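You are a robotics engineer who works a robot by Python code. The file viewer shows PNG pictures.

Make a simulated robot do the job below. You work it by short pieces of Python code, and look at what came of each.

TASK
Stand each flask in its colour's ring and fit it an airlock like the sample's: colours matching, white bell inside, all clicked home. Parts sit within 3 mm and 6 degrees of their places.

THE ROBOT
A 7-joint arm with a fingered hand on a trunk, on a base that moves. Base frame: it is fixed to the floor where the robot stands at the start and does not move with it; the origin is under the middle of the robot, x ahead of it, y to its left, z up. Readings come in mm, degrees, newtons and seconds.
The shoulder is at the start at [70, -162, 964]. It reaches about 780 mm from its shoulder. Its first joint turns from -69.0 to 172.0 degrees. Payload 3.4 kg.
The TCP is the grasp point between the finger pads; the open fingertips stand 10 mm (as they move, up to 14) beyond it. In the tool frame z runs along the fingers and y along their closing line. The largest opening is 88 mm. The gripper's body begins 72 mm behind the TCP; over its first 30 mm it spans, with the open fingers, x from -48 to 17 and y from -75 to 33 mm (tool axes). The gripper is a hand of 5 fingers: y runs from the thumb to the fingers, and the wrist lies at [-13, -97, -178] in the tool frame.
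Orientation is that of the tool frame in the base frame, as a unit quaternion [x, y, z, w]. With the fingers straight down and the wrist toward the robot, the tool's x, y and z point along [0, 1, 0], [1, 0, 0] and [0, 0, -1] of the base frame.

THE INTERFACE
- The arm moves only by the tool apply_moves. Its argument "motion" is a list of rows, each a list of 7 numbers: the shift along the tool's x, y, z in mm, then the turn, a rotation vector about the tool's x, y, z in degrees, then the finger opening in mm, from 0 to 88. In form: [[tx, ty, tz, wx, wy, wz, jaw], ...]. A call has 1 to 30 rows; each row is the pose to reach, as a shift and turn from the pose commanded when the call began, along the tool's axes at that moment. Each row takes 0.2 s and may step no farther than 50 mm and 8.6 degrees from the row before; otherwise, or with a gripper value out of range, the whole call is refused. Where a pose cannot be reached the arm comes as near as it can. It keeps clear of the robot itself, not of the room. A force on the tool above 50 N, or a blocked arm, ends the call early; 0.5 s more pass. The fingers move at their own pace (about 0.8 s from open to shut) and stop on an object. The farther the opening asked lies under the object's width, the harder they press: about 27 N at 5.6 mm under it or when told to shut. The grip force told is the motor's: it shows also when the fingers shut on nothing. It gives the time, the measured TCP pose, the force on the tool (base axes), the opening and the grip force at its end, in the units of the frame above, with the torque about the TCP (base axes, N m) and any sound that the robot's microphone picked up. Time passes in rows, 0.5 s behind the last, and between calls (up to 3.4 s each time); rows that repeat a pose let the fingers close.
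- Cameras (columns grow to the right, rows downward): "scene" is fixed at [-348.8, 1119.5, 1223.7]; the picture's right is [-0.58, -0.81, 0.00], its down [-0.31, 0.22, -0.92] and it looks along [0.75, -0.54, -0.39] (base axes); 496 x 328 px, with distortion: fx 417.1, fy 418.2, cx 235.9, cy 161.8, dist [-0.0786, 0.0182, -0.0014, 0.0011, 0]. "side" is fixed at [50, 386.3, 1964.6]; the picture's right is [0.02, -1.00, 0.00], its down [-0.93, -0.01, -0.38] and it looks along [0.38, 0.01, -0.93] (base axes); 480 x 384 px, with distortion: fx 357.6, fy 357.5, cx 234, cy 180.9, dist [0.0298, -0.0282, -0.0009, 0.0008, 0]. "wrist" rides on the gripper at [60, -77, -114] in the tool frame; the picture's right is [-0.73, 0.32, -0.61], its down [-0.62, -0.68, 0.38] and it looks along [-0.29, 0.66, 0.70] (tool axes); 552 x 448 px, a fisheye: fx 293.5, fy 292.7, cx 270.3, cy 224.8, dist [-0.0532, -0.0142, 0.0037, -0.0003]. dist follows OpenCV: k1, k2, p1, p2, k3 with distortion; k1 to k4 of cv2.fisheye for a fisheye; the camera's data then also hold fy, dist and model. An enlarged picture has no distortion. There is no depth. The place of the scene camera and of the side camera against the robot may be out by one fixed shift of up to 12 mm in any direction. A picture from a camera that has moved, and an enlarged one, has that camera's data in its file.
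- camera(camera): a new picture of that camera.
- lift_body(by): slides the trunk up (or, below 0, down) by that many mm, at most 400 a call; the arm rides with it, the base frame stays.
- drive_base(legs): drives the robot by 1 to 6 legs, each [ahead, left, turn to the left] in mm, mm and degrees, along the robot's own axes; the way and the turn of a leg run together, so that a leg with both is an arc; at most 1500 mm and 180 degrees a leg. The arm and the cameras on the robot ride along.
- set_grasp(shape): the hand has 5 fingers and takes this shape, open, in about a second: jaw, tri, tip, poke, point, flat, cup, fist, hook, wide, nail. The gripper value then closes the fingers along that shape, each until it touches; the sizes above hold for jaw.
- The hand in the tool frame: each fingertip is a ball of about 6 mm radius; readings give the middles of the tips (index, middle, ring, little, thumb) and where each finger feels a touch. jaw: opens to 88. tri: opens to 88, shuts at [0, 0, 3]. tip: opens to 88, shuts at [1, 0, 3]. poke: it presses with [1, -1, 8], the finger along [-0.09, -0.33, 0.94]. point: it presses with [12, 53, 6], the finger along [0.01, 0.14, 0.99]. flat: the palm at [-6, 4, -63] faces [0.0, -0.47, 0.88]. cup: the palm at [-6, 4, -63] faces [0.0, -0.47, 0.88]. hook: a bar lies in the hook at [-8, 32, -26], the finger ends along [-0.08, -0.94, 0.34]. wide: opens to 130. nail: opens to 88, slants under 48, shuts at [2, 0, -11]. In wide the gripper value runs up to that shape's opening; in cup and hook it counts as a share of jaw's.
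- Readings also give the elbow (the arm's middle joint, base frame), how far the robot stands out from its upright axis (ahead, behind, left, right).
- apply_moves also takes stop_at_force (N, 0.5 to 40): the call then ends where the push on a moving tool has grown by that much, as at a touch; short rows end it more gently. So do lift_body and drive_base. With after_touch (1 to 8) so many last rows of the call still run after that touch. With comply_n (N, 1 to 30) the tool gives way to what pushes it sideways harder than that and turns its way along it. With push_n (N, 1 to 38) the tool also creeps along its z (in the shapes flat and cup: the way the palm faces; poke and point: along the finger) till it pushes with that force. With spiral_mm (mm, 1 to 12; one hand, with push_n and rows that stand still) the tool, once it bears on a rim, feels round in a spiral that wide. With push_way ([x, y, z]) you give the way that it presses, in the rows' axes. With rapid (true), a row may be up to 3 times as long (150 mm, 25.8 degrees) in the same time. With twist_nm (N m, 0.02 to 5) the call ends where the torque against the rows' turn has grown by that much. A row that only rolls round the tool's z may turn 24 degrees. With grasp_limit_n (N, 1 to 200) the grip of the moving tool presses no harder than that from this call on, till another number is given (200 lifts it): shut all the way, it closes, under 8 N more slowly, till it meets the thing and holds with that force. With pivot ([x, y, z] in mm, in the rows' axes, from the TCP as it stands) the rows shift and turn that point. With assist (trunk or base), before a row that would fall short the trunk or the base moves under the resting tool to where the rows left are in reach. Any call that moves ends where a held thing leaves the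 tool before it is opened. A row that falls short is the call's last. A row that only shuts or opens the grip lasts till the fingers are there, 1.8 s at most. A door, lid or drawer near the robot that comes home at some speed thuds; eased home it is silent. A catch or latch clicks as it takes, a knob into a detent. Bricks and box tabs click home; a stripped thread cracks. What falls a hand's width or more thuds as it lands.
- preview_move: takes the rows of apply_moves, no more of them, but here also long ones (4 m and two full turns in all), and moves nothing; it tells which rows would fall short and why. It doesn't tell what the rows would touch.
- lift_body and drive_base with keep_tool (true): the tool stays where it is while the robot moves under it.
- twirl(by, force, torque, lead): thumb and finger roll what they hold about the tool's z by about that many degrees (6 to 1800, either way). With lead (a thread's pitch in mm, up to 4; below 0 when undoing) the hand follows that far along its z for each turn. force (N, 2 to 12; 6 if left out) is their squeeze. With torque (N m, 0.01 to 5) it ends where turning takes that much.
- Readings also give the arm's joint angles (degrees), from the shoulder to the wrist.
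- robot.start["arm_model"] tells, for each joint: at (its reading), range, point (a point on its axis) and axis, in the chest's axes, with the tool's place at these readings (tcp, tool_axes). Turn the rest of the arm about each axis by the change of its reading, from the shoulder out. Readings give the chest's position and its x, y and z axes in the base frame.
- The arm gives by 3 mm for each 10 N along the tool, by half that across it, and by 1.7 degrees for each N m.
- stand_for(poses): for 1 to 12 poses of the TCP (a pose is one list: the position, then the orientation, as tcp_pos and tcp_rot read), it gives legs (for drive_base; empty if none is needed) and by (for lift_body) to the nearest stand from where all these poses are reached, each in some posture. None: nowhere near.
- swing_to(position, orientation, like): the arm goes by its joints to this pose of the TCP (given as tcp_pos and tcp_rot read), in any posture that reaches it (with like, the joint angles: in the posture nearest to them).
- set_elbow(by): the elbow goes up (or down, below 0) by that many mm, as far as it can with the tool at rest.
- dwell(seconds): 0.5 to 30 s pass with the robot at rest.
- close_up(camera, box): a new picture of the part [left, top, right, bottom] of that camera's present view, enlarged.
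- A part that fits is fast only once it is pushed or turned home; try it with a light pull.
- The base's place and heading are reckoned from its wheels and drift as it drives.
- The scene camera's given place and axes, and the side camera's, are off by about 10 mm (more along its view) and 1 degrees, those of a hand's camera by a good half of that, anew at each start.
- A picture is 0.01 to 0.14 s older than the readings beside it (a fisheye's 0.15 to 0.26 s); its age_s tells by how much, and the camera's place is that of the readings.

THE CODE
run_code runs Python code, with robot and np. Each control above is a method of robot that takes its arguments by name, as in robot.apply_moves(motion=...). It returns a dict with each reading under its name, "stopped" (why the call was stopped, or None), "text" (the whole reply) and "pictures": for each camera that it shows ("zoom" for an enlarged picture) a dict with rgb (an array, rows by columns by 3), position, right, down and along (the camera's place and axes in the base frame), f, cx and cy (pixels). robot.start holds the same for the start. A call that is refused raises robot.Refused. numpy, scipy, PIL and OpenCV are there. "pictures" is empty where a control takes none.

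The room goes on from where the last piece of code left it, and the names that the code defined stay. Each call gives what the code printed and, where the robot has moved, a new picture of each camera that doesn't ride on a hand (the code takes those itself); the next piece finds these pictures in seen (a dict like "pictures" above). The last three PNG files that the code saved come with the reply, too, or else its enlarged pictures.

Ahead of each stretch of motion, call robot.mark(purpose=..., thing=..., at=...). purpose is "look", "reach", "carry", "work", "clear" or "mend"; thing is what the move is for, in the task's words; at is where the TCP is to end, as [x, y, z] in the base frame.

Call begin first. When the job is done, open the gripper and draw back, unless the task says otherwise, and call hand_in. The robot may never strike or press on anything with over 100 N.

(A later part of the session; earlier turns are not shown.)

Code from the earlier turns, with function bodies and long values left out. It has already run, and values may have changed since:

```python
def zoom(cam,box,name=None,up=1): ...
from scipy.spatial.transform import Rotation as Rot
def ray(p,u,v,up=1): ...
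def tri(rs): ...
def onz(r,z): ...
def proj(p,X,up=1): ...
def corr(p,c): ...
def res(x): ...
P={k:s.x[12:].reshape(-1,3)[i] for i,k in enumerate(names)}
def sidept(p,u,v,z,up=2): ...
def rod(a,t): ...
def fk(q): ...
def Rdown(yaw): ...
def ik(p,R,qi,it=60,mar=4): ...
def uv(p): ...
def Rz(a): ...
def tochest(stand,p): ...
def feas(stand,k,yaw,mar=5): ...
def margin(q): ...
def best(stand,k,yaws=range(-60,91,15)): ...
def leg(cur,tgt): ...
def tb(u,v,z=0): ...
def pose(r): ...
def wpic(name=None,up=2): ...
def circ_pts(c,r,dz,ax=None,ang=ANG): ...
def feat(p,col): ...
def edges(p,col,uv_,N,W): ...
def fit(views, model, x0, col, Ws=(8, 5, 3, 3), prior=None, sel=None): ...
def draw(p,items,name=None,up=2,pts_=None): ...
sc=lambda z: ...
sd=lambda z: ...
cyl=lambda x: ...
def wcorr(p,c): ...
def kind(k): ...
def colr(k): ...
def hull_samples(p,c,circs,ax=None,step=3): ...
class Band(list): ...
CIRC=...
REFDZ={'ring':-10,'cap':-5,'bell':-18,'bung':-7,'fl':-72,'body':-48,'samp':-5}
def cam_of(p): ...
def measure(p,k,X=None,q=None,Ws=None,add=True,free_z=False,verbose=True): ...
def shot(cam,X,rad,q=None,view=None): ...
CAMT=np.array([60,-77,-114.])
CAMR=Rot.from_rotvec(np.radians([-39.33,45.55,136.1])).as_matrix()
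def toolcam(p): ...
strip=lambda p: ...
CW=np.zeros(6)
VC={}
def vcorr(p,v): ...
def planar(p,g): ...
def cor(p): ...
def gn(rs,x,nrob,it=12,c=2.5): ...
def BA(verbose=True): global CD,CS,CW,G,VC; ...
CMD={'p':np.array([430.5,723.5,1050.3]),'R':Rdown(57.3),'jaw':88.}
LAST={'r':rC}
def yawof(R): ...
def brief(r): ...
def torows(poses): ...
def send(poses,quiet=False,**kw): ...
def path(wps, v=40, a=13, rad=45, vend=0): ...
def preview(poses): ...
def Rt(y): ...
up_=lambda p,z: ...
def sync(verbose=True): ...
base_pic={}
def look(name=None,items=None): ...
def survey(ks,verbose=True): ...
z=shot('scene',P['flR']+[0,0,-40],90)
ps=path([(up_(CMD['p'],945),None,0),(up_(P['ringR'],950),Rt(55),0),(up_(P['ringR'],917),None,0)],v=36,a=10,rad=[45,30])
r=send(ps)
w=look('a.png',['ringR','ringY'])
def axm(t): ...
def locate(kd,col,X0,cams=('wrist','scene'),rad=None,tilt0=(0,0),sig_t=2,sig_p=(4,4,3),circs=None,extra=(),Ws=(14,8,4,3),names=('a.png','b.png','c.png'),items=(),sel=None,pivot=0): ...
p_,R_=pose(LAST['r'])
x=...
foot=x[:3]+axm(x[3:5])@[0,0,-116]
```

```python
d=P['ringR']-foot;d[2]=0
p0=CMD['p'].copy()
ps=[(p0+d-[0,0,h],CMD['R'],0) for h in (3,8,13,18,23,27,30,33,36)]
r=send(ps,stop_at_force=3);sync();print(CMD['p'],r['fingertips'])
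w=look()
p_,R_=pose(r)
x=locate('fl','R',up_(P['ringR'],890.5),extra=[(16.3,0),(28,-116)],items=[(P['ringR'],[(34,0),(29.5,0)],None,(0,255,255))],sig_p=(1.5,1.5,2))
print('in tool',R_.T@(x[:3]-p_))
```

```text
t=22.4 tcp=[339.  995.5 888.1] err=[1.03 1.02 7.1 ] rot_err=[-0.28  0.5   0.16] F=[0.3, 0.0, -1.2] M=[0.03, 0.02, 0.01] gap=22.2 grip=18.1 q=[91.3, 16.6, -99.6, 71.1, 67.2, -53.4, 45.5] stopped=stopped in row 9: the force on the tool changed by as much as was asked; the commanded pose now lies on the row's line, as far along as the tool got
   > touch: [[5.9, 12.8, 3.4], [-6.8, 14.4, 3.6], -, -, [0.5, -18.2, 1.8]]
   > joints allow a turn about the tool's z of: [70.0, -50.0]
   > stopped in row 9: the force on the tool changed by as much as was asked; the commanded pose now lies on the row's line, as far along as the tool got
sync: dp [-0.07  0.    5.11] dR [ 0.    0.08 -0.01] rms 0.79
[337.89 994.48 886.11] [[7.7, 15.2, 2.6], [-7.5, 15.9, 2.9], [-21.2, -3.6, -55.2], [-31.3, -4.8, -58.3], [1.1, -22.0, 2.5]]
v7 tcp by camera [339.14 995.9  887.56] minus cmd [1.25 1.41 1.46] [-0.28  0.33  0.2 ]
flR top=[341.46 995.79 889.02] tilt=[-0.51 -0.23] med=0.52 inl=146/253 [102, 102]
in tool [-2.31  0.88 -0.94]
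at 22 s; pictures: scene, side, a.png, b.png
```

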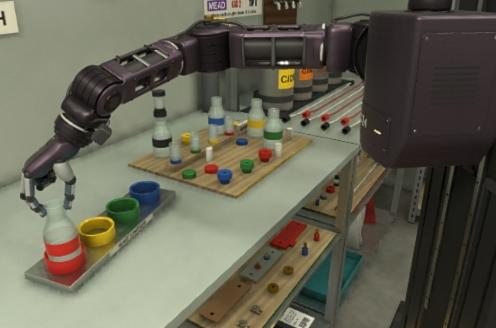

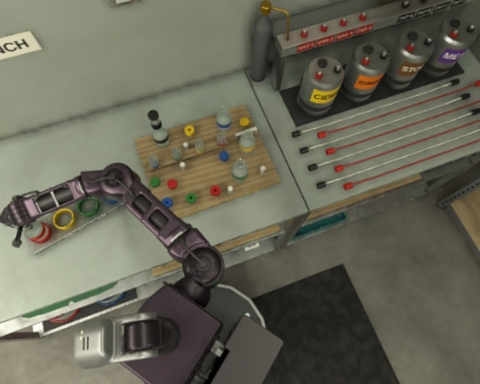

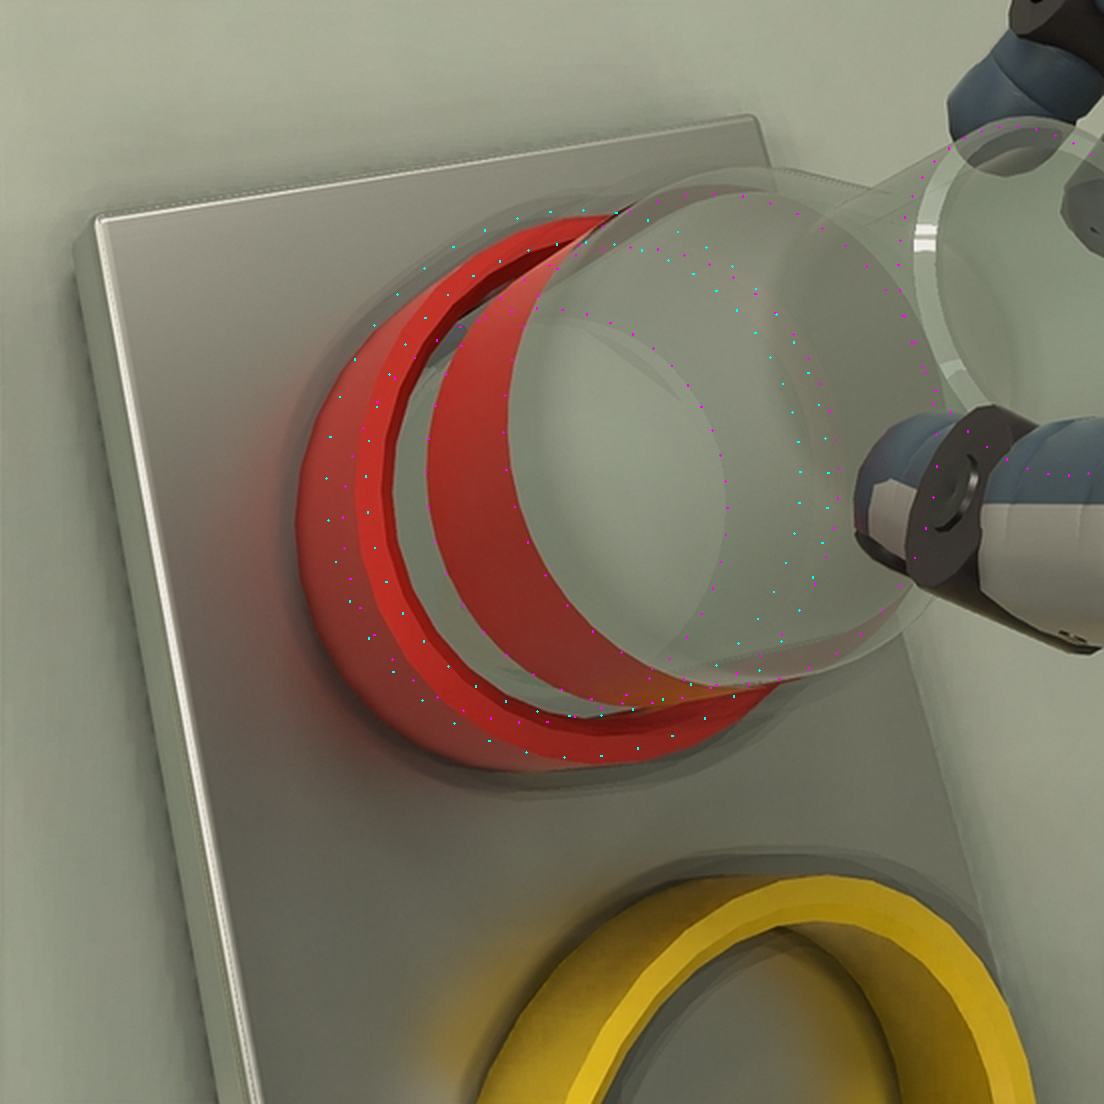

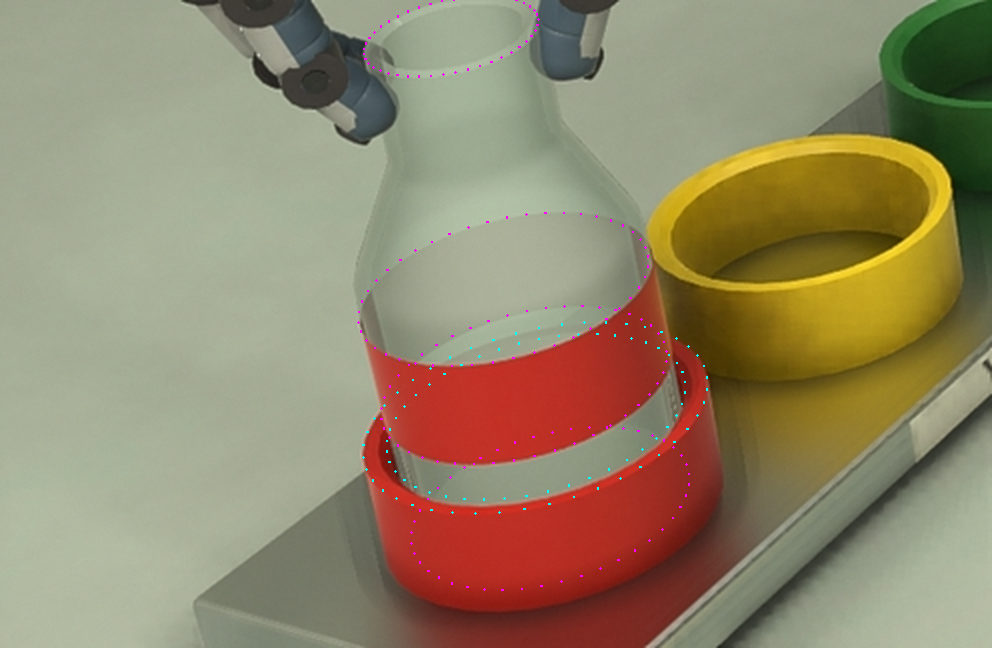

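```python
def path(wps,v=40,a=13,rad=45,tail=(0.6,2.5,7)):
    W=[(CMD['p'],CMD['R'],CMD['jaw'])]
    for p,R,j in wps: W.append((np.array(p,float),W[-1][1] if R is None else R,W[-1][2] if j is None else j))
    Y=np.array([np.r_[p,np.degrees(Rot.from_matrix(R@W[0][1].T).as_rotvec()),j] for p,R,j in W])
    dense=[Y[0]]
    for i in range(1,len(Y)-1):
        l0=np.linalg.norm(Y[i,:3]-Y[i-1,:3]);l1=np.linalg.norm(Y[i+1,:3]-Y[i,:3]);rr=rad[i-1] if hasattr(rad,'__len__') else rad
        A=Y[i]+(Y[i-1]-Y[i])*min(.5 if i>1 else .9,rr/max(l0,1e-6));B=Y[i]+(Y[i+1]-Y[i])*min(.5 if i<len(Y)-2 else .9,rr/max(l1,1e-6))
        for t in np.linspace(0,1,15): dense.append((1-t)**2*A+2*t*(1-t)*Y[i]+t*t*B)
    dense.append(Y[-1]);dense=np.array(dense);d=np.diff(dense,axis=0)
    s=np.r_[0,np.cumsum(np.maximum(np.linalg.norm(d[:,:3],axis=1),np.linalg.norm(d[:,3:6],axis=1)*v/7.5)+1e-9)];L=s[-1]
    # speed along the way: eased start, long soft end
    sg=np.linspace(0,L,2000)[1:-1];rem=L-sg
    vv=np.minimum(np.minimum(v,np.sqrt(2*a*sg)),np.minimum(np.sqrt(2*a*rem),1.6*rem**0.7))
    tt=np.cumsum((sg[1]-sg[0])/vv);T=tt[-1];n=max(1,int(np.ceil(T)))
    ss=np.interp(np.arange(1,n+1)*T/n,tt,sg);ss[-1]=L
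    Z=np.stack([np.interp(ss,s,dense[:,k]) for k in range(7)],1)
    return [(z[:3],Rot.from_rotvec(np.radians(z[3:6])).as_matrix()@W[0][1],z[6]) for z in Z]
def run(ps,**kw):
    t=robot.preview_move(motion=torows(ps[:30]))['text']
    if not t.startswith('every row is in reach'): print(t); raise RuntimeError('unreachable')
    while len(ps)>30: send(ps[:30],quiet=True,**kw);ps=ps[30:]
    return send(ps,**kw)
def gpose(X,yaw,z,off=(0,-2)):
    R=Rt(yaw);p=up_(X,z)-R@[off[0],off[1],0];return p,R
robot.mark(purpose='clear',thing='red flask',at=up_(CMD['p'],885).tolist())
p0=CMD['p']-[0,0,1]
r=send([(p0,CMD['R'],0),(p0,CMD['R'],50)])
g,Rg=gpose(P['flY'],5,869)
robot.mark(purpose='reach',thing='yellow flask',at=g.tolist())
ps=path([(up_(CMD['p'],945),None,54),(up_(g,945),Rg,54),(g,None,48)],v=46,a=14,rad=[35,45]);print(len(ps))
r=run(ps);print('to target',pose(r)[0]-g)
w=look();z=shot('wrist',P['flY']+[0,0,-30],55,view=w['view']);measure(z,'flY',add=False);draw(cor(z),[(P['flY'],CIRC['fl']+[(16.3,0),(13,0)],None)],'a.png')
z=shot('scene',up_(P['ringR'],830),90);draw(cor(z),[(up_(P['ringR'],890.5),CIRC['fl']+[(16.3,0)],None)],'b.png')
```

```text
t=24.8 tcp=[338.  994.4 885.4] err=[ 0.11 -0.08  0.29] rot_err=[-0.29  0.41  0.17] F=[0.2, 0.4, 0.5] M=[0.0, -0.02, -0.01] gap=49.5 grip=0.0 q=[91.1, 16.7, -99.7, 71.1, 67.0, -53.3, 45.6] stopped=None
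   > joints allow a turn about the tool's z of: [70.0, -50.0]
26
t=30.5 tcp=[667.8 303.  868.9] err=[-0.36  0.73 -0.1 ] rot_err=[0.02 0.25 0.03] F=[1.1, -0.8, -0.8] M=[0.03, -0.03, 0.0] gap=48.2 grip=0.1 q=[107.1, 121.3, -103.8, 88.8, 80.8, -52.3, -0.2] stopped=None
   > joints allow a turn about the tool's z of: [70.0, -50.0]
to target [-0.36  0.73 -0.1 ]
v8 tcp by camera [666.79 302.99 868.58] minus cmd [-1.37  0.72 -0.42] [-0.07  0.15 -0.07]
wrist flY    d=[-2.56  1.19  4.91] med=0.29 inl=112/140 mm/px=0.19
at 30 s; pictures: scene, side, a.png, b.png
```

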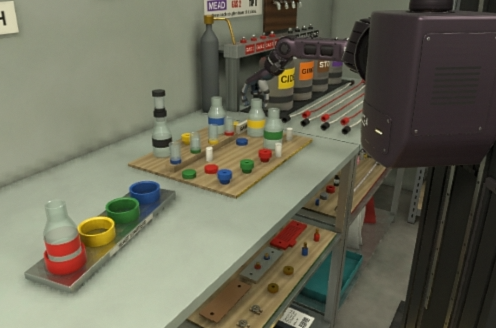

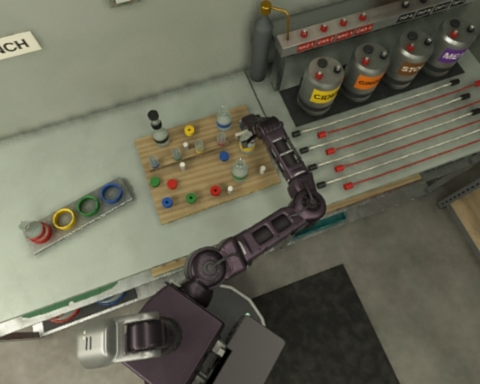

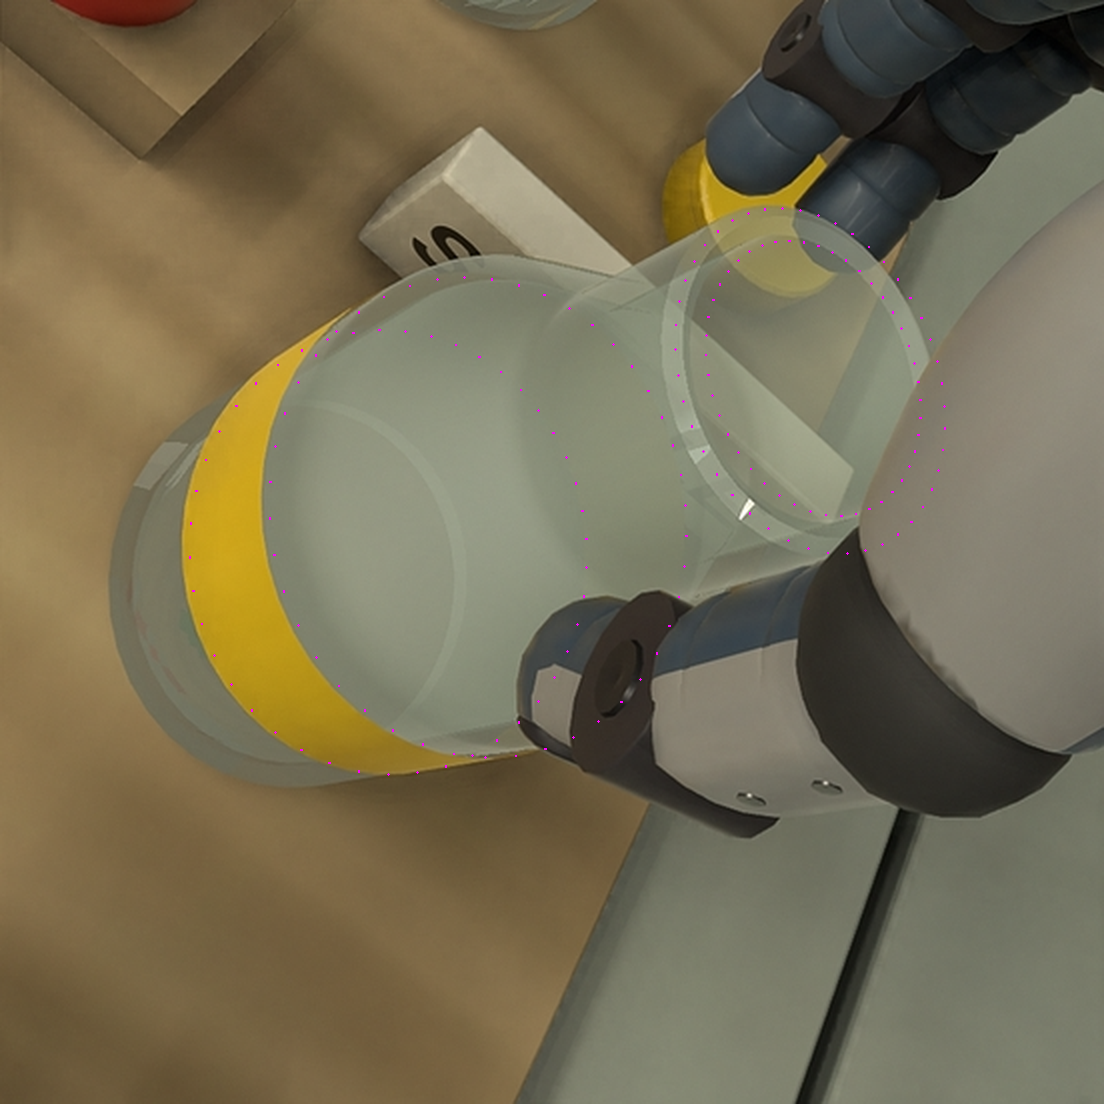

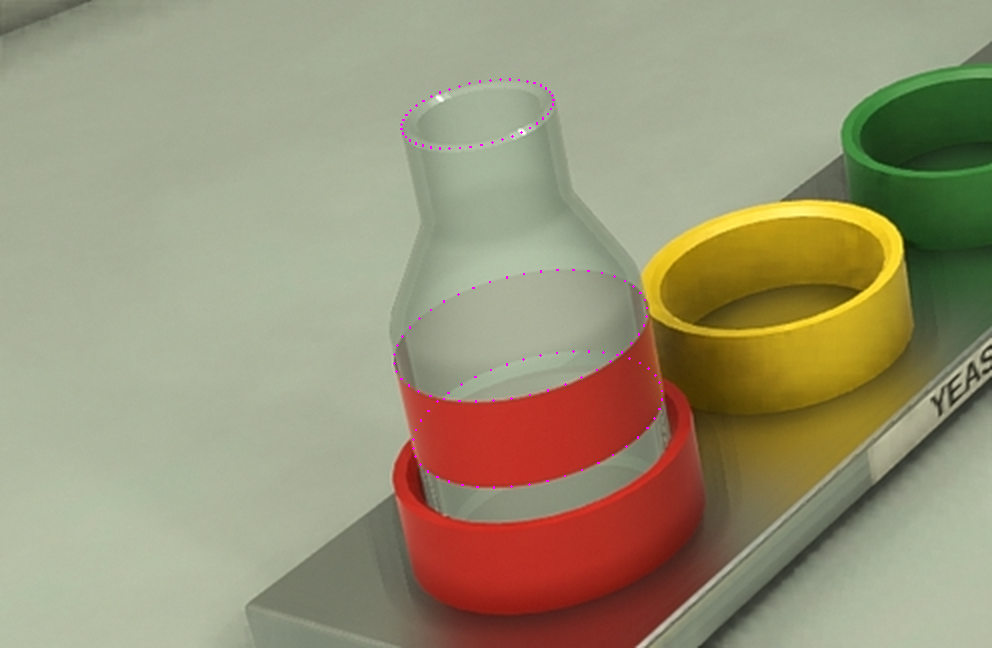

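```python
def close(limit=18,hold=2):
    r=send([(CMD['p'],CMD['R'],0)]*(1+hold),grasp_limit_n=limit);print(r['fingertips']);return r
r=close(20)
w=look();p_,R_=pose(r)
x=locate('fl','Y',P['flY'],extra=[(16.3,0),(28,-116)],sig_p=(1.5,1.5,1),names=());print('in tool',R_.T@(x[:3]-p_))
z=shot('scene',P['flY']+[0,0,-10],45);draw(cor(z),[(x[:3],[(16.3,0)],None)],'c.png')
g,Rg=gpose(P['ringY'],55,917,off=(0,-1))
robot.mark(purpose='carry',thing='yellow flask',at=up_(g,880).tolist())
mid=tb(262,300,965)
ps=path([(up_(CMD['p'],965),None,0),(up_(g,960),Rg,0),(g,None,0)],v=38,a=10,rad=[45,30]);print(len(ps))
print(uv(CMD['p']),uv(g),uv(P['flG']))
```

```text
t=32.5 tcp=[669.1 303.5 870.1] err=[0.94 1.23 1.1 ] rot_err=[0.02 0.25 0.03] F=[0.3, 0.1, 0.3] M=[0.01, 0.04, -0.01] gap=22.5 grip=19.8 q=[107.1, 121.3, -103.7, 88.8, 80.8, -52.4, -0.2] stopped=None
   > mean force: [-0.06, -0.22, 0.14]
   > touch: [[6.7, 13.9, 2.9], [-6.9, 12.7, 4.0], -, -, [1.0, -18.8, 2.3]]
   > joints allow a turn about the tool's z of: [70.0, -50.0]
[[8.1, 17.0, 3.1], [-7.9, 17.5, 3.9], [-20.4, -6.0, -52.7], [-30.8, -6.2, -57.6], [-0.4, -21.3, 2.0]]
v9 tcp by camera [666.69 303.97 869.2 ] minus cmd [-1.47  1.7   0.2 ] [-0.02  0.12  0.05]
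flY top=[666.99 304.42 883.67] tilt=[-0.23  0.62] med=0.31 inl=189/250 [104, 101]
in tool [  1.78  -1.55 -13.56]
27
[302.87  46.58 869.  ] [257.4  727.19 917.  ] [205.28 112.4  882.66]
at 33 s; pictures: scene, side, c.png
```

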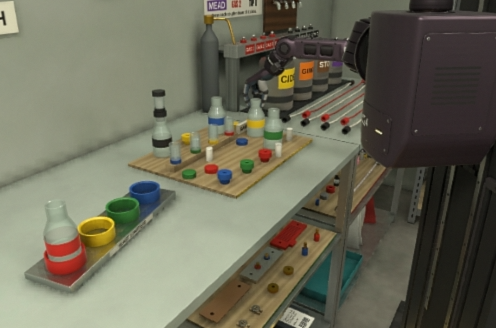

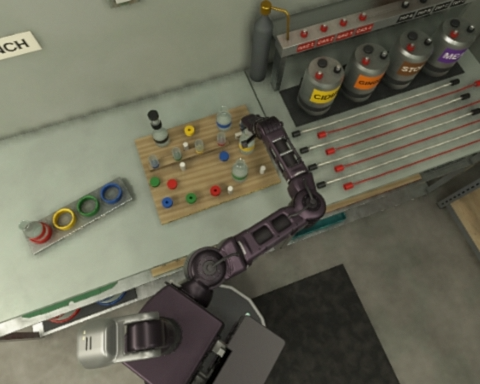

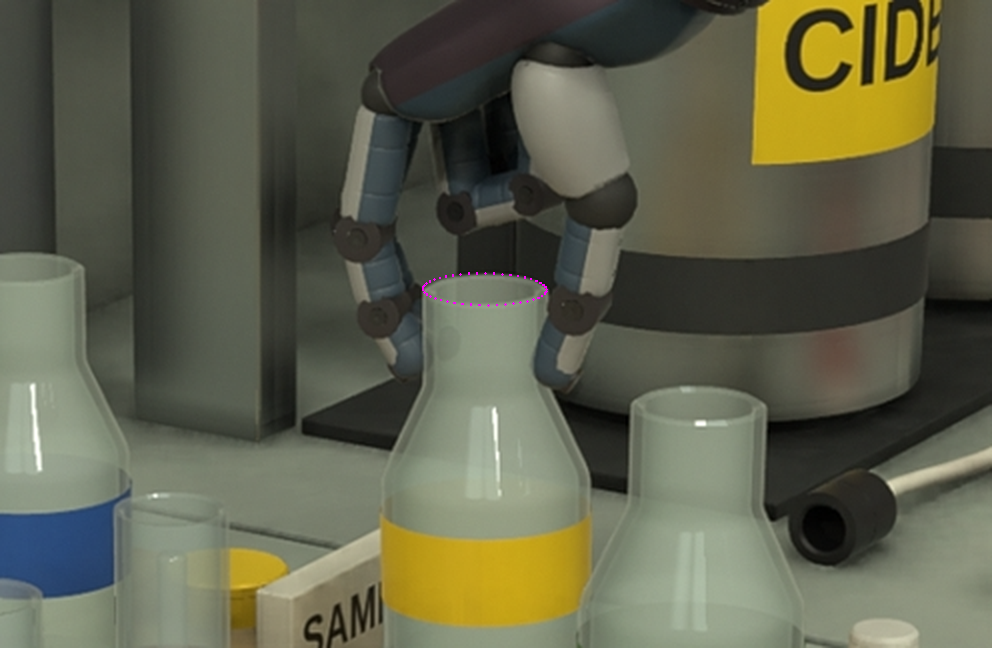

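```python
r=run(ps)
w=look();p_,R_=pose(r)
o=survey(['ringG','ringB'])
x=locate('fl','Y',p_+R_@[0,-2,-10],extra=[(16.3,0),(28,-116)],items=[(P['ringY'],[(34,0),(29.5,0)],None,(0,255,255))],sig_p=(1.5,1.5,4))
foot=x[:3]+axm(x[3:5])@[0,0,-116];print('foot',foot,'ring',P['ringY'],'in tool',R_.T@(x[:3]-p_))
```

```text
t=38.1 tcp=[383.7 923.4 916.4] err=[-1.35  0.53 -0.6 ] rot_err=[-0.11  0.01  0.29] F=[-0.2, -0.1, -1.6] M=[0.01, -0.02, 0.01] gap=20.8 grip=20.1 q=[93.6, 33.3, -96.3, 89.8, 65.6, -57.9, 45.8] stopped=None
   > touch: [[5.6, 14.8, 3.2], [-4.9, 11.5, 5.0], -, -, [-0.2, -16.0, 1.8]]
   > joints allow a turn about the tool's z of: [90.0, -70.0]
v10 tcp by camera [383.57 922.95 916.57] minus cmd [-1.47  0.07 -0.43] [ 0.01 -0.05  0.17]
wrist ringG  d=[ 0.67 -1.29 -0.8 ] med=0.27 inl=267/280 mm/px=0.25 
wrist ringB  d=[ 0.99 -1.41 -1.19] med=0.25 inl=234/564 mm/px=0.15 BAD
flY top=[381.22 926.11 929.4 ] tilt=[-1.69  1.43] med=0.40 inl=180/256 [104, 112]
foot [378.33 922.7  813.48] ring [384.8  921.91 798.94] in tool [  3.06   2.   -13.  ]
at 38 s; pictures: scene, side, a.png, b.png
```

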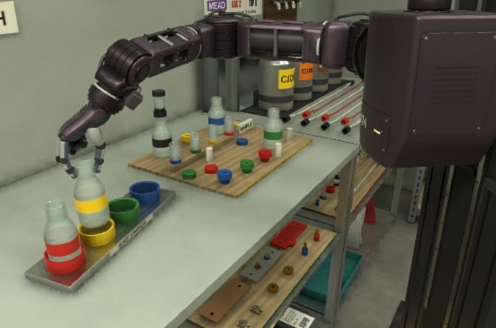

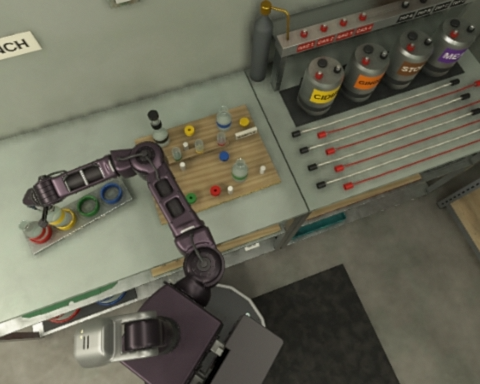

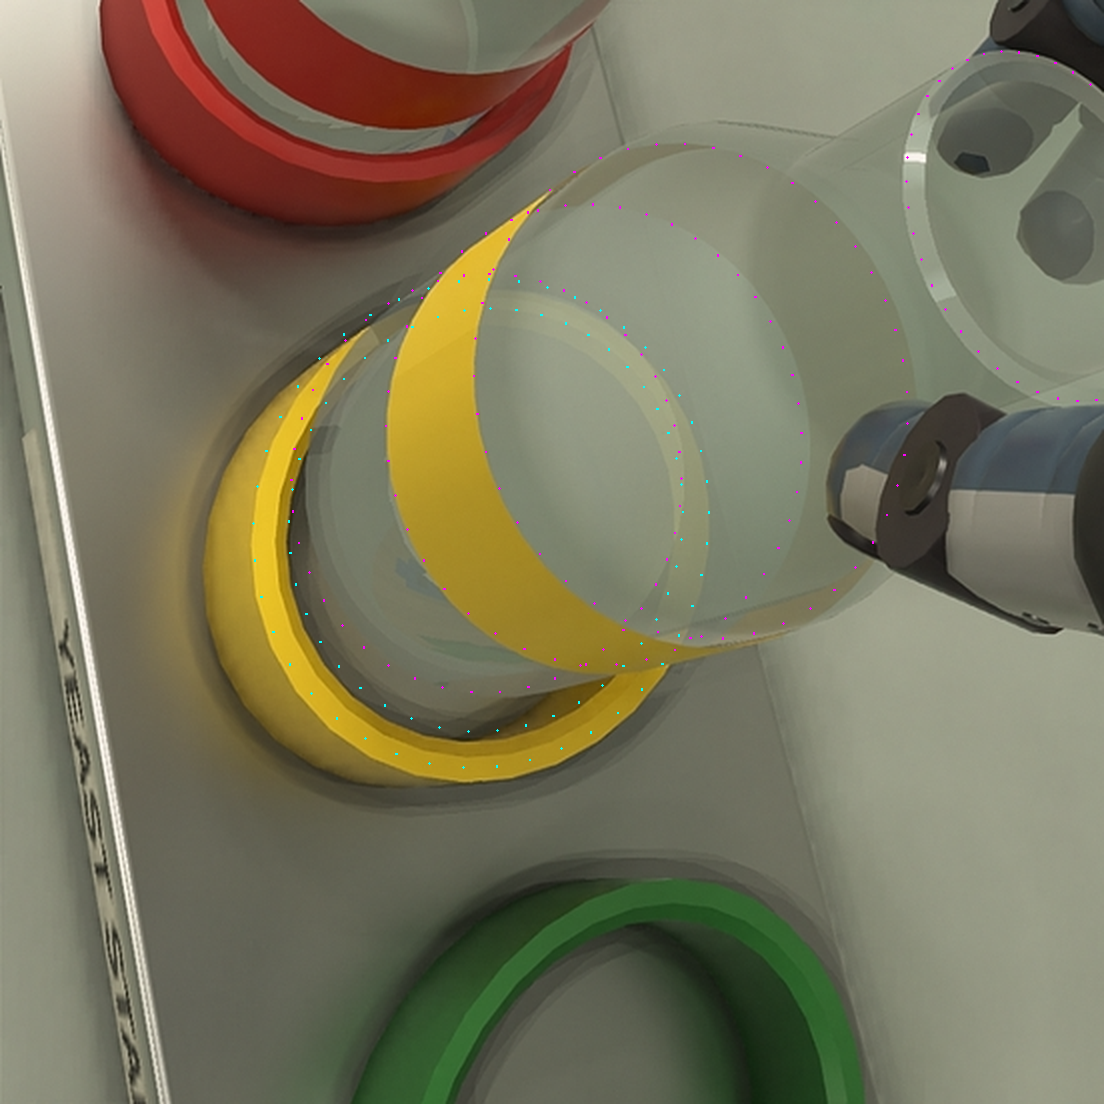

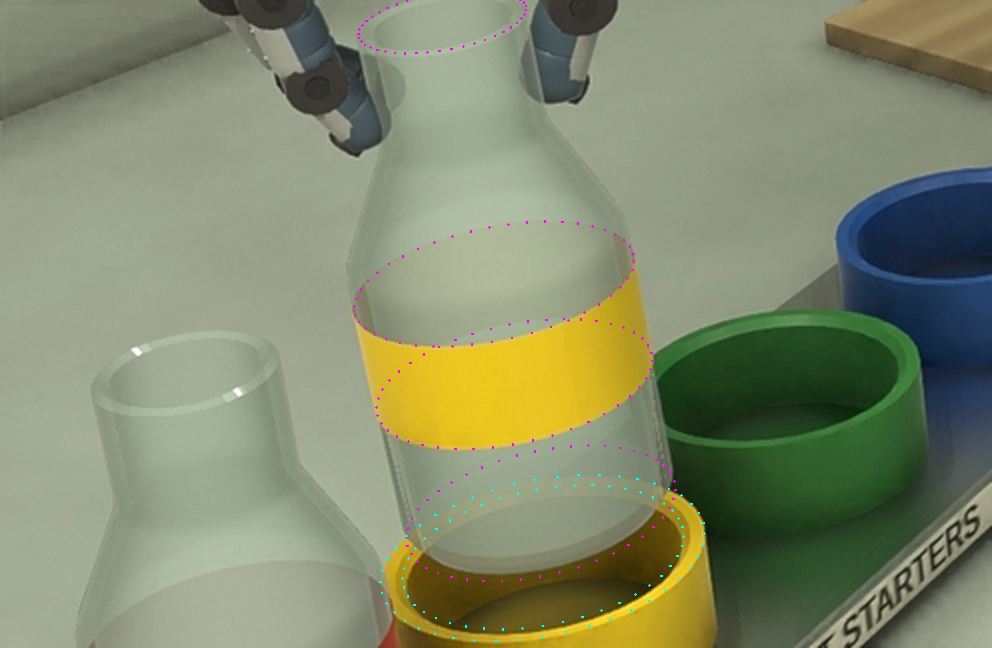

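```python
o=survey(['ringY','ringR']);BA(False);print(VC[w['view']],CW)
x=locate('fl','Y',x[:3],extra=[(16.3,0),(28,-116)],items=[(P['ringY'],[(34,0),(29.5,0)],None,(0,255,255))],sig_p=(3,3,3))
foot=x[:3]+axm(x[3:5])@[0,0,-116]
def truepose():
    w=base_pic['wrist'];q=corr(w,VC.get(w['view'],np.zeros(6)));M=np.stack([q['right'],q['down'],q['along']],1);Rc=M@CAMR.T
    return q['position']-Rc@CAMT,Rc
p_,R_=truepose();print('foot',foot,'ring',P['ringY'],'in tool',R_.T@(x[:3]-p_),'true-cmd',p_-CMD['p'])
```

```text
wrist ringY  d=[ 0.26 -1.66  1.09] med=0.38 inl=216/360 mm/px=0.19 
wrist ringR  d=[ 0.64 -1.52 -0.07] med=0.31 inl=248/378 mm/px=0.18 
[-0.33  0.6   0.36  0.04  0.01  0.04] [ 0.6  -0.38 -7.4   0.37 -0.1  -0.15]
flY top=[380.47 926.47 929.98] tilt=[-1.93  0.83] med=0.33 inl=202/262 [115, 113]
foot [378.79 922.57 814.06] ring [385.16 921.51 798.92] in tool [  3.31   2.05 -13.01] true-cmd [-1.86  0.81 -0.04]
at 38 s; pictures: a.png, b.png
```

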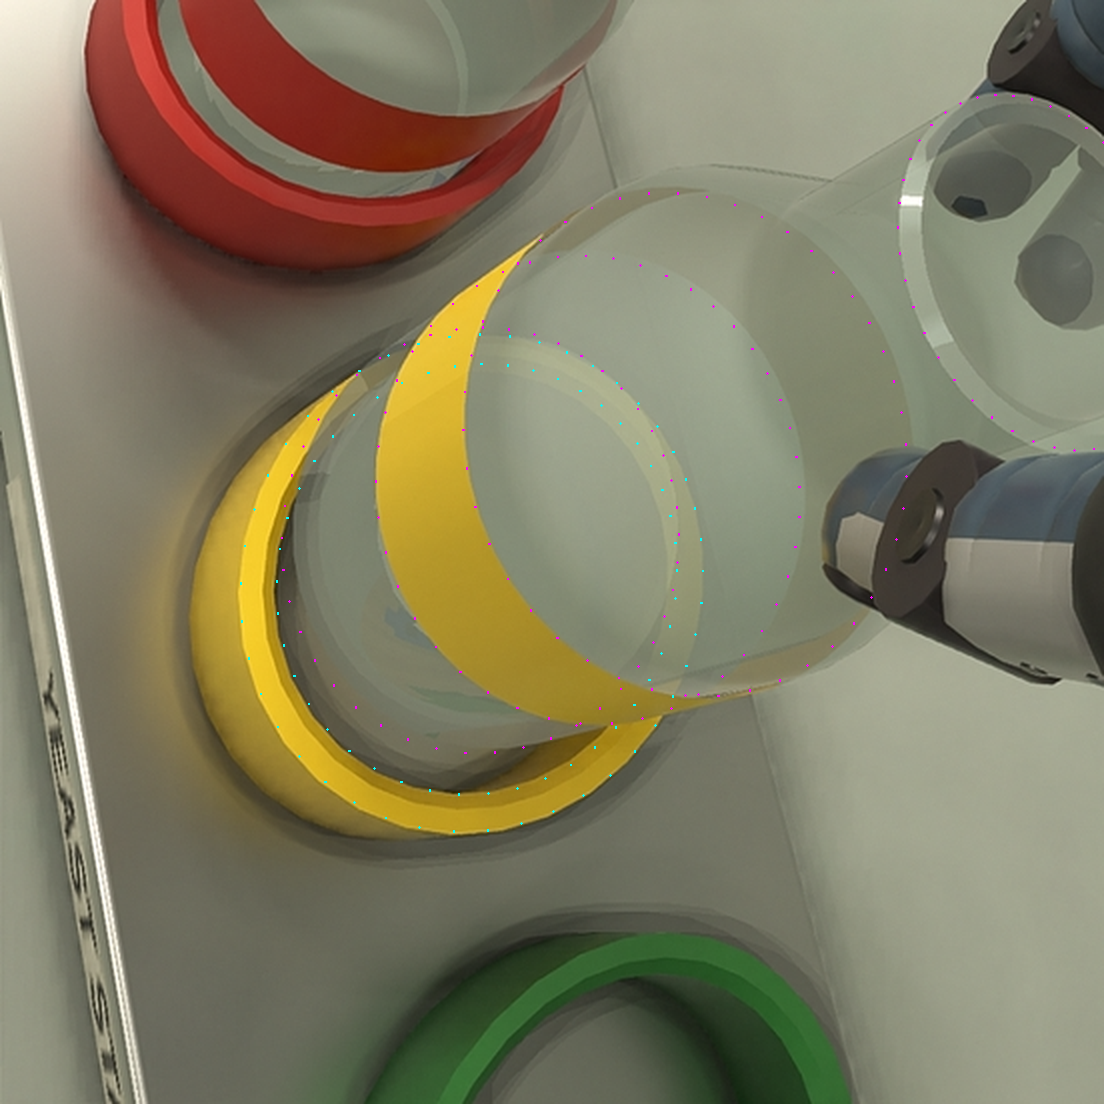

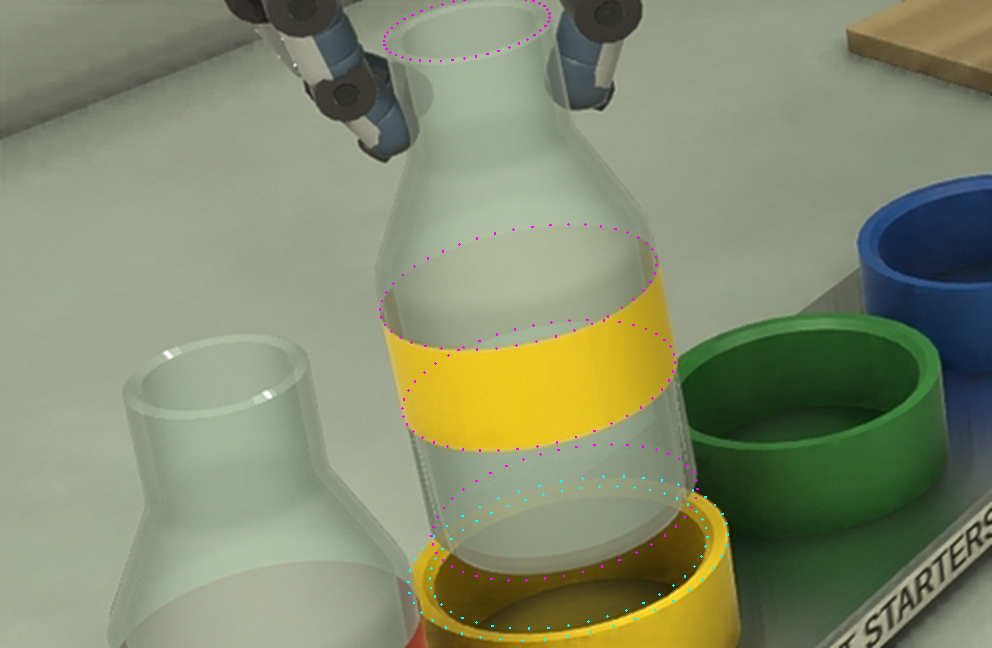

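```python
def inhand(x):
    p_,R_=truepose();return R_.T@(x[:3]-p_),R_.T@axm(x[3:5])[:,2]
def place_pose(H,top,axis=(0,0,1)):
    t,a=H;aw=CMD['R']@a;axis=np.array(axis,float);c=np.cross(aw,axis);ang=np.arcsin(np.linalg.norm(c))
    R=Rot.from_rotvec(c/(np.linalg.norm(c)+1e-12)*ang).as_matrix()@CMD['R']
    return np.array(top)-R@t,R
def lower_flask(k,x):
    H=inhand(x);g,Rg=place_pose(H,up_(P['ring'+k],890.0));h=CMD['p'][2]-g[2]
    ps=[((CMD['p']+g+[0,0,h])/2-[0,0,1],Rot.from_rotvec(Rot.from_matrix(Rg@CMD['R'].T).as_rotvec()/2).as_matrix()@CMD['R'],0)]
    ps+=[(g+[0,0,s],Rg,0) for s in (h-4,h-8,25,20,15,10,5.5,2,0) if s<=h-4]
    r=send(ps,stop_at_force=5)
    if r['stopped']: sync()
    return r
r=lower_flask('Y',x)
w=look()
x=locate('fl','Y',up_(P['ringY'],890.5),extra=[(16.3,0),(28,-116)],items=[(P['ringY'],[(34,0),(29.5,0)],None,(0,255,255))],sig_p=(1.5,1.5,2))
```

```text
t=40.5 tcp=[387.4 918.6 880.2] err=[-0.66 -0.56  3.26] rot_err=[-0.33  0.2   0.16] F=[0.3, 0.5, -0.1] M=[0.02, -0.07, 0.01] gap=20.8 grip=19.8 q=[89.7, 34.6, -98.5, 91.2, 58.6, -53.3, 49.7] stopped=None
   > touch: [[6.0, 14.9, 3.7], [-5.2, 11.8, 4.9], -, -, [-0.5, -15.6, 2.1]]
   > joints allow a turn about the tool's z of: [100.0, -70.0]
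v11 tcp by camera [388.18 920.11 878.42] minus cmd [0.12 0.96 1.48] [-0.25  0.1   0.09]
flY top=[385.83 922.95 890.18] tilt=[-0.43 -0.3 ] med=0.41 inl=128/255 [104, 57]
at 41 s; pictures: scene, side, a.png, b.png
```

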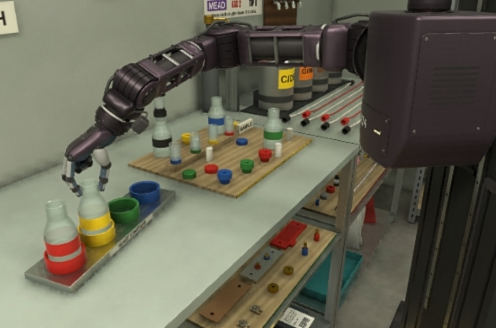

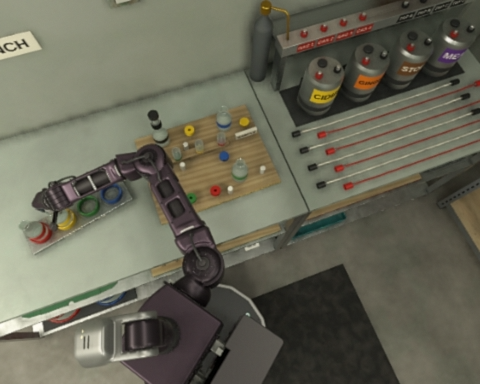

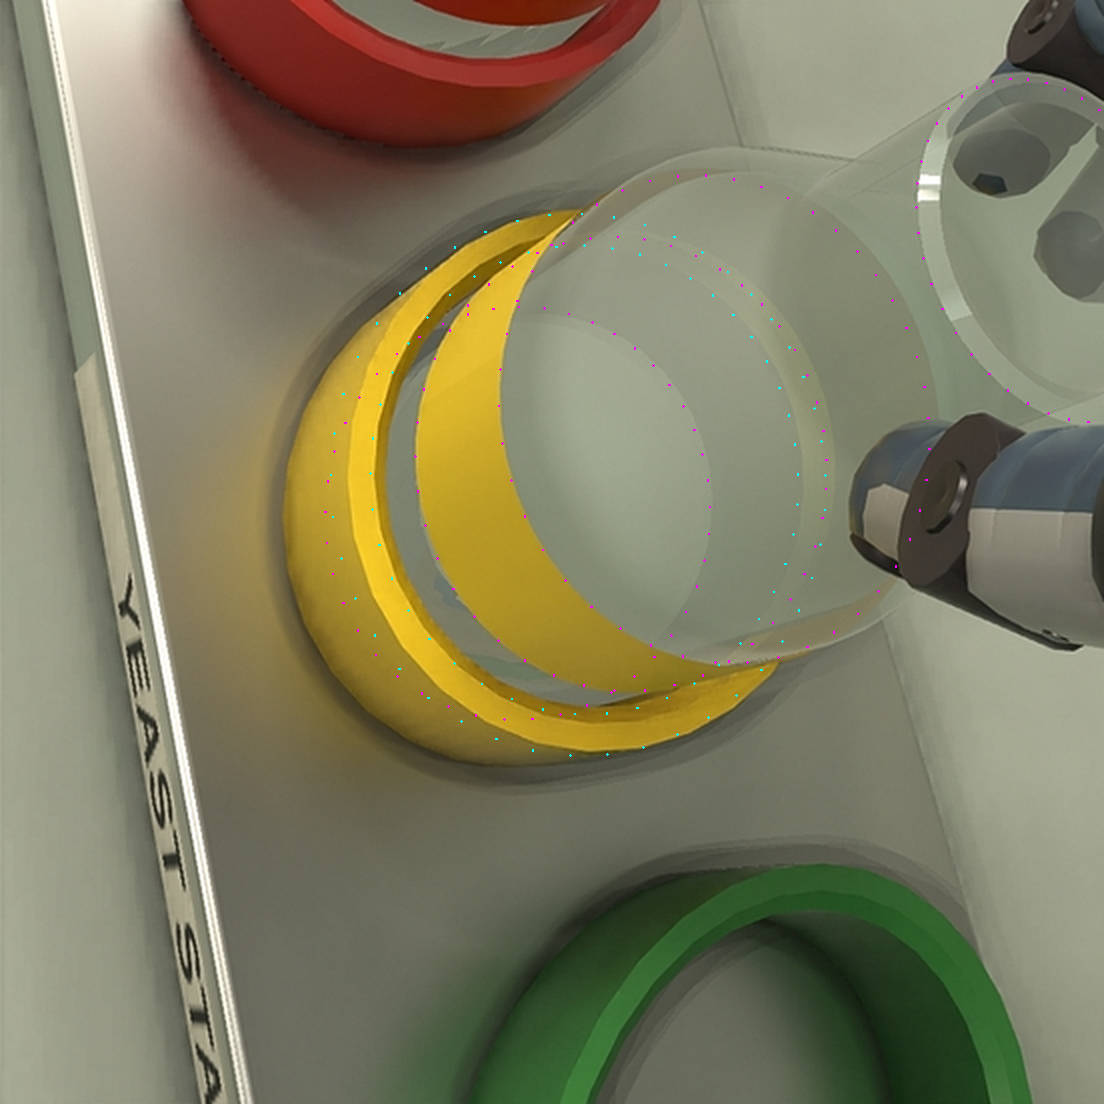

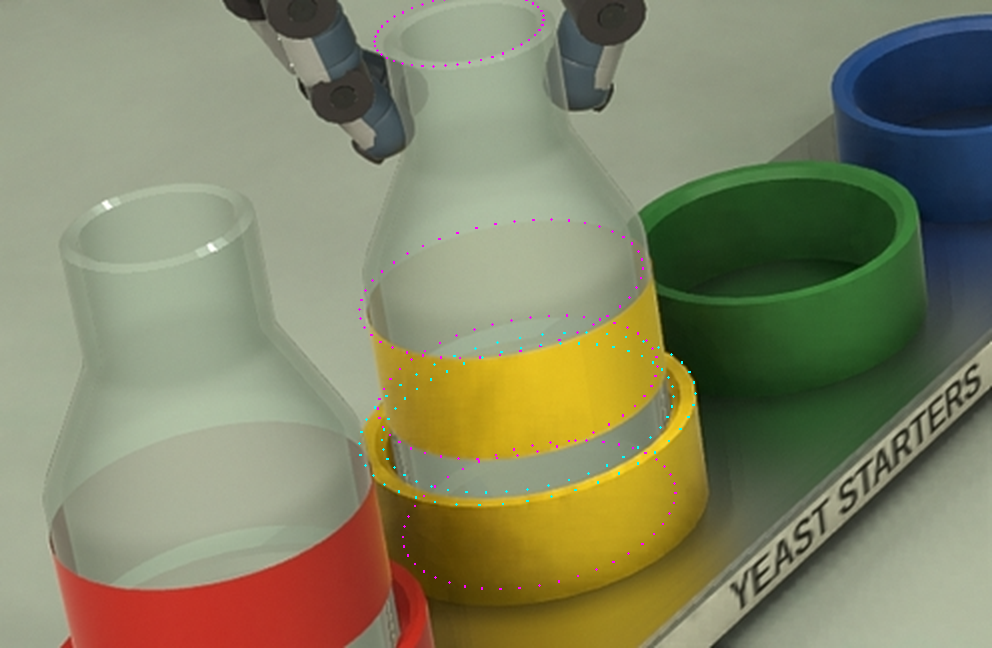

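```python
def release(thing,jaw=50):
    robot.mark(purpose='clear',thing=thing,at=CMD['p'].tolist())
    return send([(CMD['p'],CMD['R'],jaw)])
release('yellow flask')
g,Rg=gpose(P['flG'],30,869,off=(0,-1.5))
robot.mark(purpose='reach',thing='green flask',at=g.tolist())
ps=path([(up_(CMD['p'],945),None,54),(up_(g,945),Rg,54),(g,None,48)],v=46,a=14,rad=[35,45]);print(len(ps))
r=run(ps);print('to target',pose(r)[0]-g)
w=look()
survey(['bungR','capB','bell3','flG','bodyR','bodyY']);BA(False)
p_,R_=truepose();print('in tool',R_.T@(P['flG']-p_),'true-cmd',p_-CMD['p'])
z=shot('wrist',P['flG']+[0,0,-30],55,view=w['view']);draw(cor(z),[(P['flG'],CIRC['fl']+[(16.3,0),(13,0)],None)],'a.png')
```

```text
t=42.0 tcp=[386.9 919.2 877.5] err=[-1.16  0.04  0.56] rot_err=[-0.46  0.1   0.16] F=[0.9, -0.3, -0.5] M=[0.02, 0.04, -0.01] gap=49.3 grip=0.0 q=[89.6, 34.5, -98.5, 91.3, 58.5, -53.4, 49.9] stopped=None
   > mean force: [-0.02, -0.13, -0.19]
   > joints allow a turn about the tool's z of: [100.0, -70.0]
23
t=47.1 tcp=[556.2 330.2 869.7] err=[ 1.6  -0.33  0.7 ] rot_err=[ 0.07 -0.15  0.04] F=[0.4, -0.1, 0.8] M=[0.0, -0.01, 0.0] gap=48.1 grip=0.0 q=[105.1, 135.5, -101.3, 109.9, 92.2, -56.7, -22.4] stopped=None
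   > joints allow a turn about the tool's z of: [210.0, -60.0]
to target [ 1.6  -0.33  0.7 ]
v12 tcp by camera [555.76 330.36 869.57] minus cmd [ 1.16 -0.17  0.57] [-0.03 -0.12 -0.04]
wrist bungR  d=[0.75 1.4  2.2 ] med=0.34 inl=174/208 mm/px=0.17 
wrist capB   d=[-2.17  0.54  5.08] med=0.16 inl=92/186 mm/px=0.17 
wrist bell3  d=[0.56 0.84 4.03] med=0.32 inl=112/140 mm/px=0.15 
wrist flG    d=[0.69 1.57 2.15] med=0.21 inl=171/192 mm/px=0.13 
wrist bodyR  d=[0.06 2.73 1.3 ] med=0.24 inl=5/105 mm/px=0.16 BAD
wrist bodyY  d=[-4.78 -3.43  7.92] med=0.73 inl=52/104 mm/px=0.17 
in tool [  1.21  -0.38 -14.6 ] true-cmd [ 0.63 -1.01 -0.38]
at 47 s; pictures: scene, side, a.png
```

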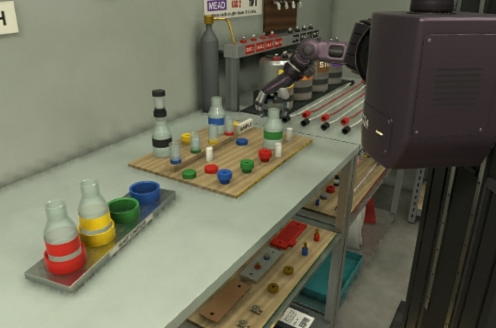

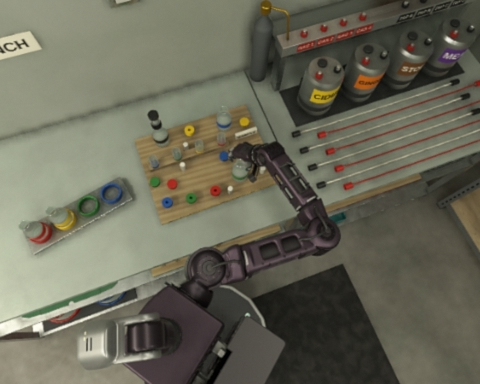

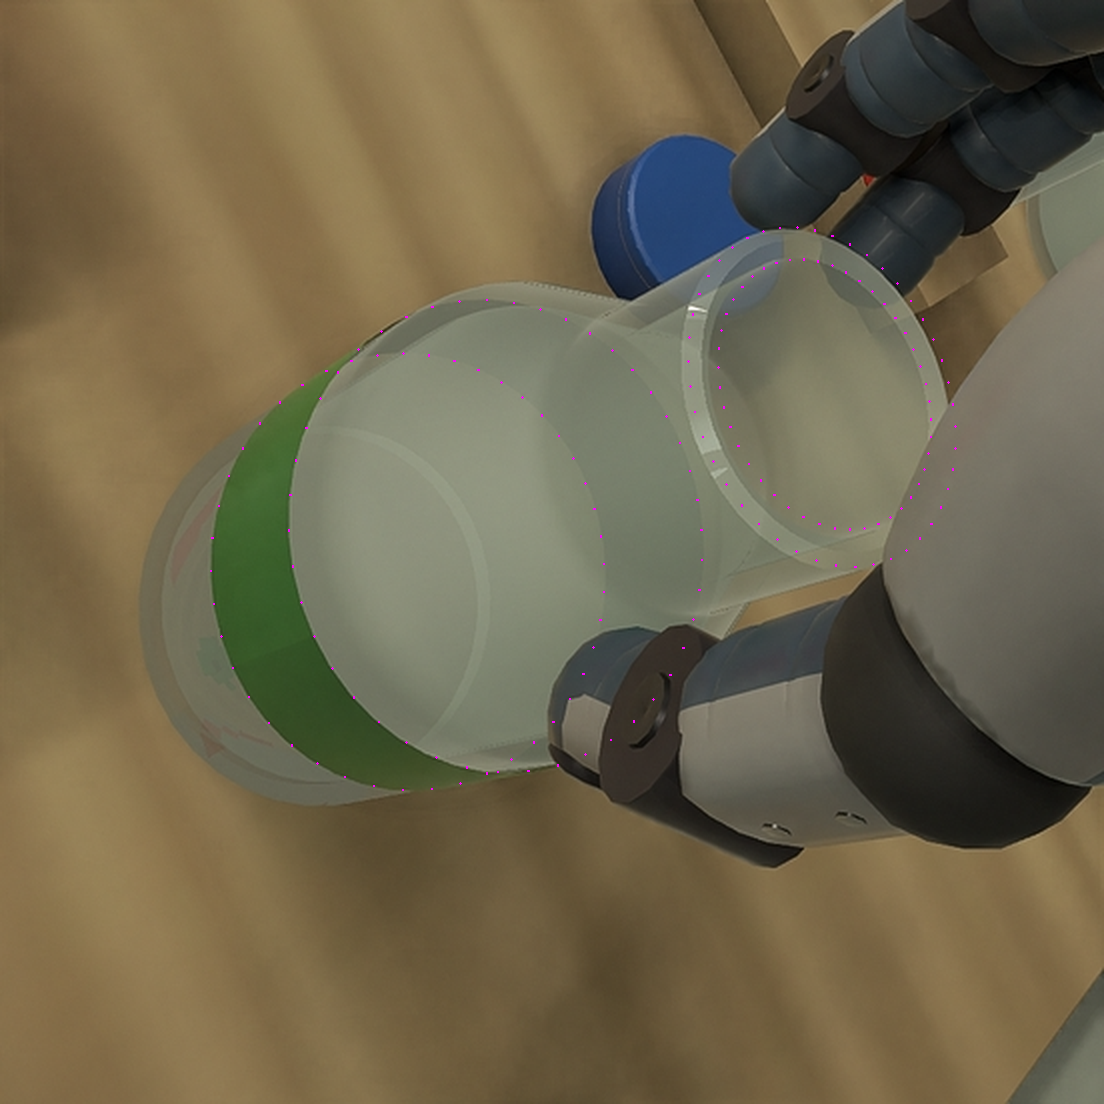

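```python
r=close(18)
g,Rg=gpose(P['ringG'],55,915,off=(1,0))
robot.mark(purpose='carry',thing='green flask',at=up_(g,877).tolist())
ps=path([(up_(CMD['p'],950),None,0),(up_(g,950),Rg,0),(g,None,0)],v=38,a=10,rad=[40,30]);print(len(ps))
r=run(ps)
w=look();p_,R_=pose(r)
o=survey(['ringB','ringG','ringY']);BA(False)
x=locate('fl','G',p_+R_@[1,0,-12],extra=[(16.3,0),(28,-115)],items=[(P['ringG'],[(34,0),(29.5,0)],None,(0,255,255))],sig_p=(2.5,2.5,4))
foot=x[:3]+axm(x[3:5])@[0,0,-115];print('foot',foot,'ring',P['ringG'],'in tool',inhand(x))
```

```text
t=48.8 tcp=[556.2 330.3 869.6] err=[ 1.6  -0.23  0.6 ] rot_err=[ 0.07 -0.15  0.04] F=[-1.0, 0.1, -1.4] M=[-0.01, 0.0, -0.02] gap=26.4 grip=12.2 q=[105.1, 135.5, -101.3, 109.9, 92.2, -56.7, -22.4] stopped=None
   > mean force: [-0.01, -0.14, 0.4]
   > touch: [[5.5, 13.7, 2.1], [-4.7, 12.9, 2.7], -, -, [0.1, -17.9, 1.4]]
   > joints allow a turn about the tool's z of: [210.0, -60.0]
[[7.2, 16.8, 3.5], [-6.4, 16.0, 3.2], [-21.0, -5.7, -49.1], [-29.3, -6.7, -53.9], [0.2, -21.7, 1.7]]
23
t=53.7 tcp=[432.9 847.5 914.4] err=[ 0.31 -0.94 -0.6 ] rot_err=[0.03 0.23 0.16] F=[-0.1, 0.0, -1.2] M=[-0.01, 0.01, -0.03] gap=23.3 grip=18.2 q=[94.4, 49.0, -97.3, 101.5, 66.9, -56.0, 41.6] stopped=None
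   > touch: [[5.9, 13.8, 2.8], [-6.3, 12.9, 4.8], -, -, [-0.4, -17.8, 2.4]]
   > joints allow a turn about the tool's z of: [100.0, -70.0]
v13 tcp by camera [430.45 848.22 913.03] minus cmd [-2.14 -0.22 -1.97] [-0.12  0.25  0.2 ]
wrist ringB  d=[-1.13  0.57 -1.13] med=0.20 inl=277/284 mm/px=0.24 
wrist ringG  d=[-1.21  0.78 -1.18] med=0.29 inl=205/357 mm/px=0.19 
wrist ringY  d=[-1.59  0.3  -0.04] med=0.48 inl=216/385 mm/px=0.18 
flG top=[430.79 848.51 927.64] tilt=[-0.9  -0.79] med=0.29 inl=216/253 [128, 107]
foot [432.38 846.71 812.67] ring [431.26 848.73 799.39] in tool (array([  0.84,   0.45, -14.25]), array([ 0.02,  0.01, -1.  ]))
at 54 s; pictures: scene, side, a.png, b.png
```

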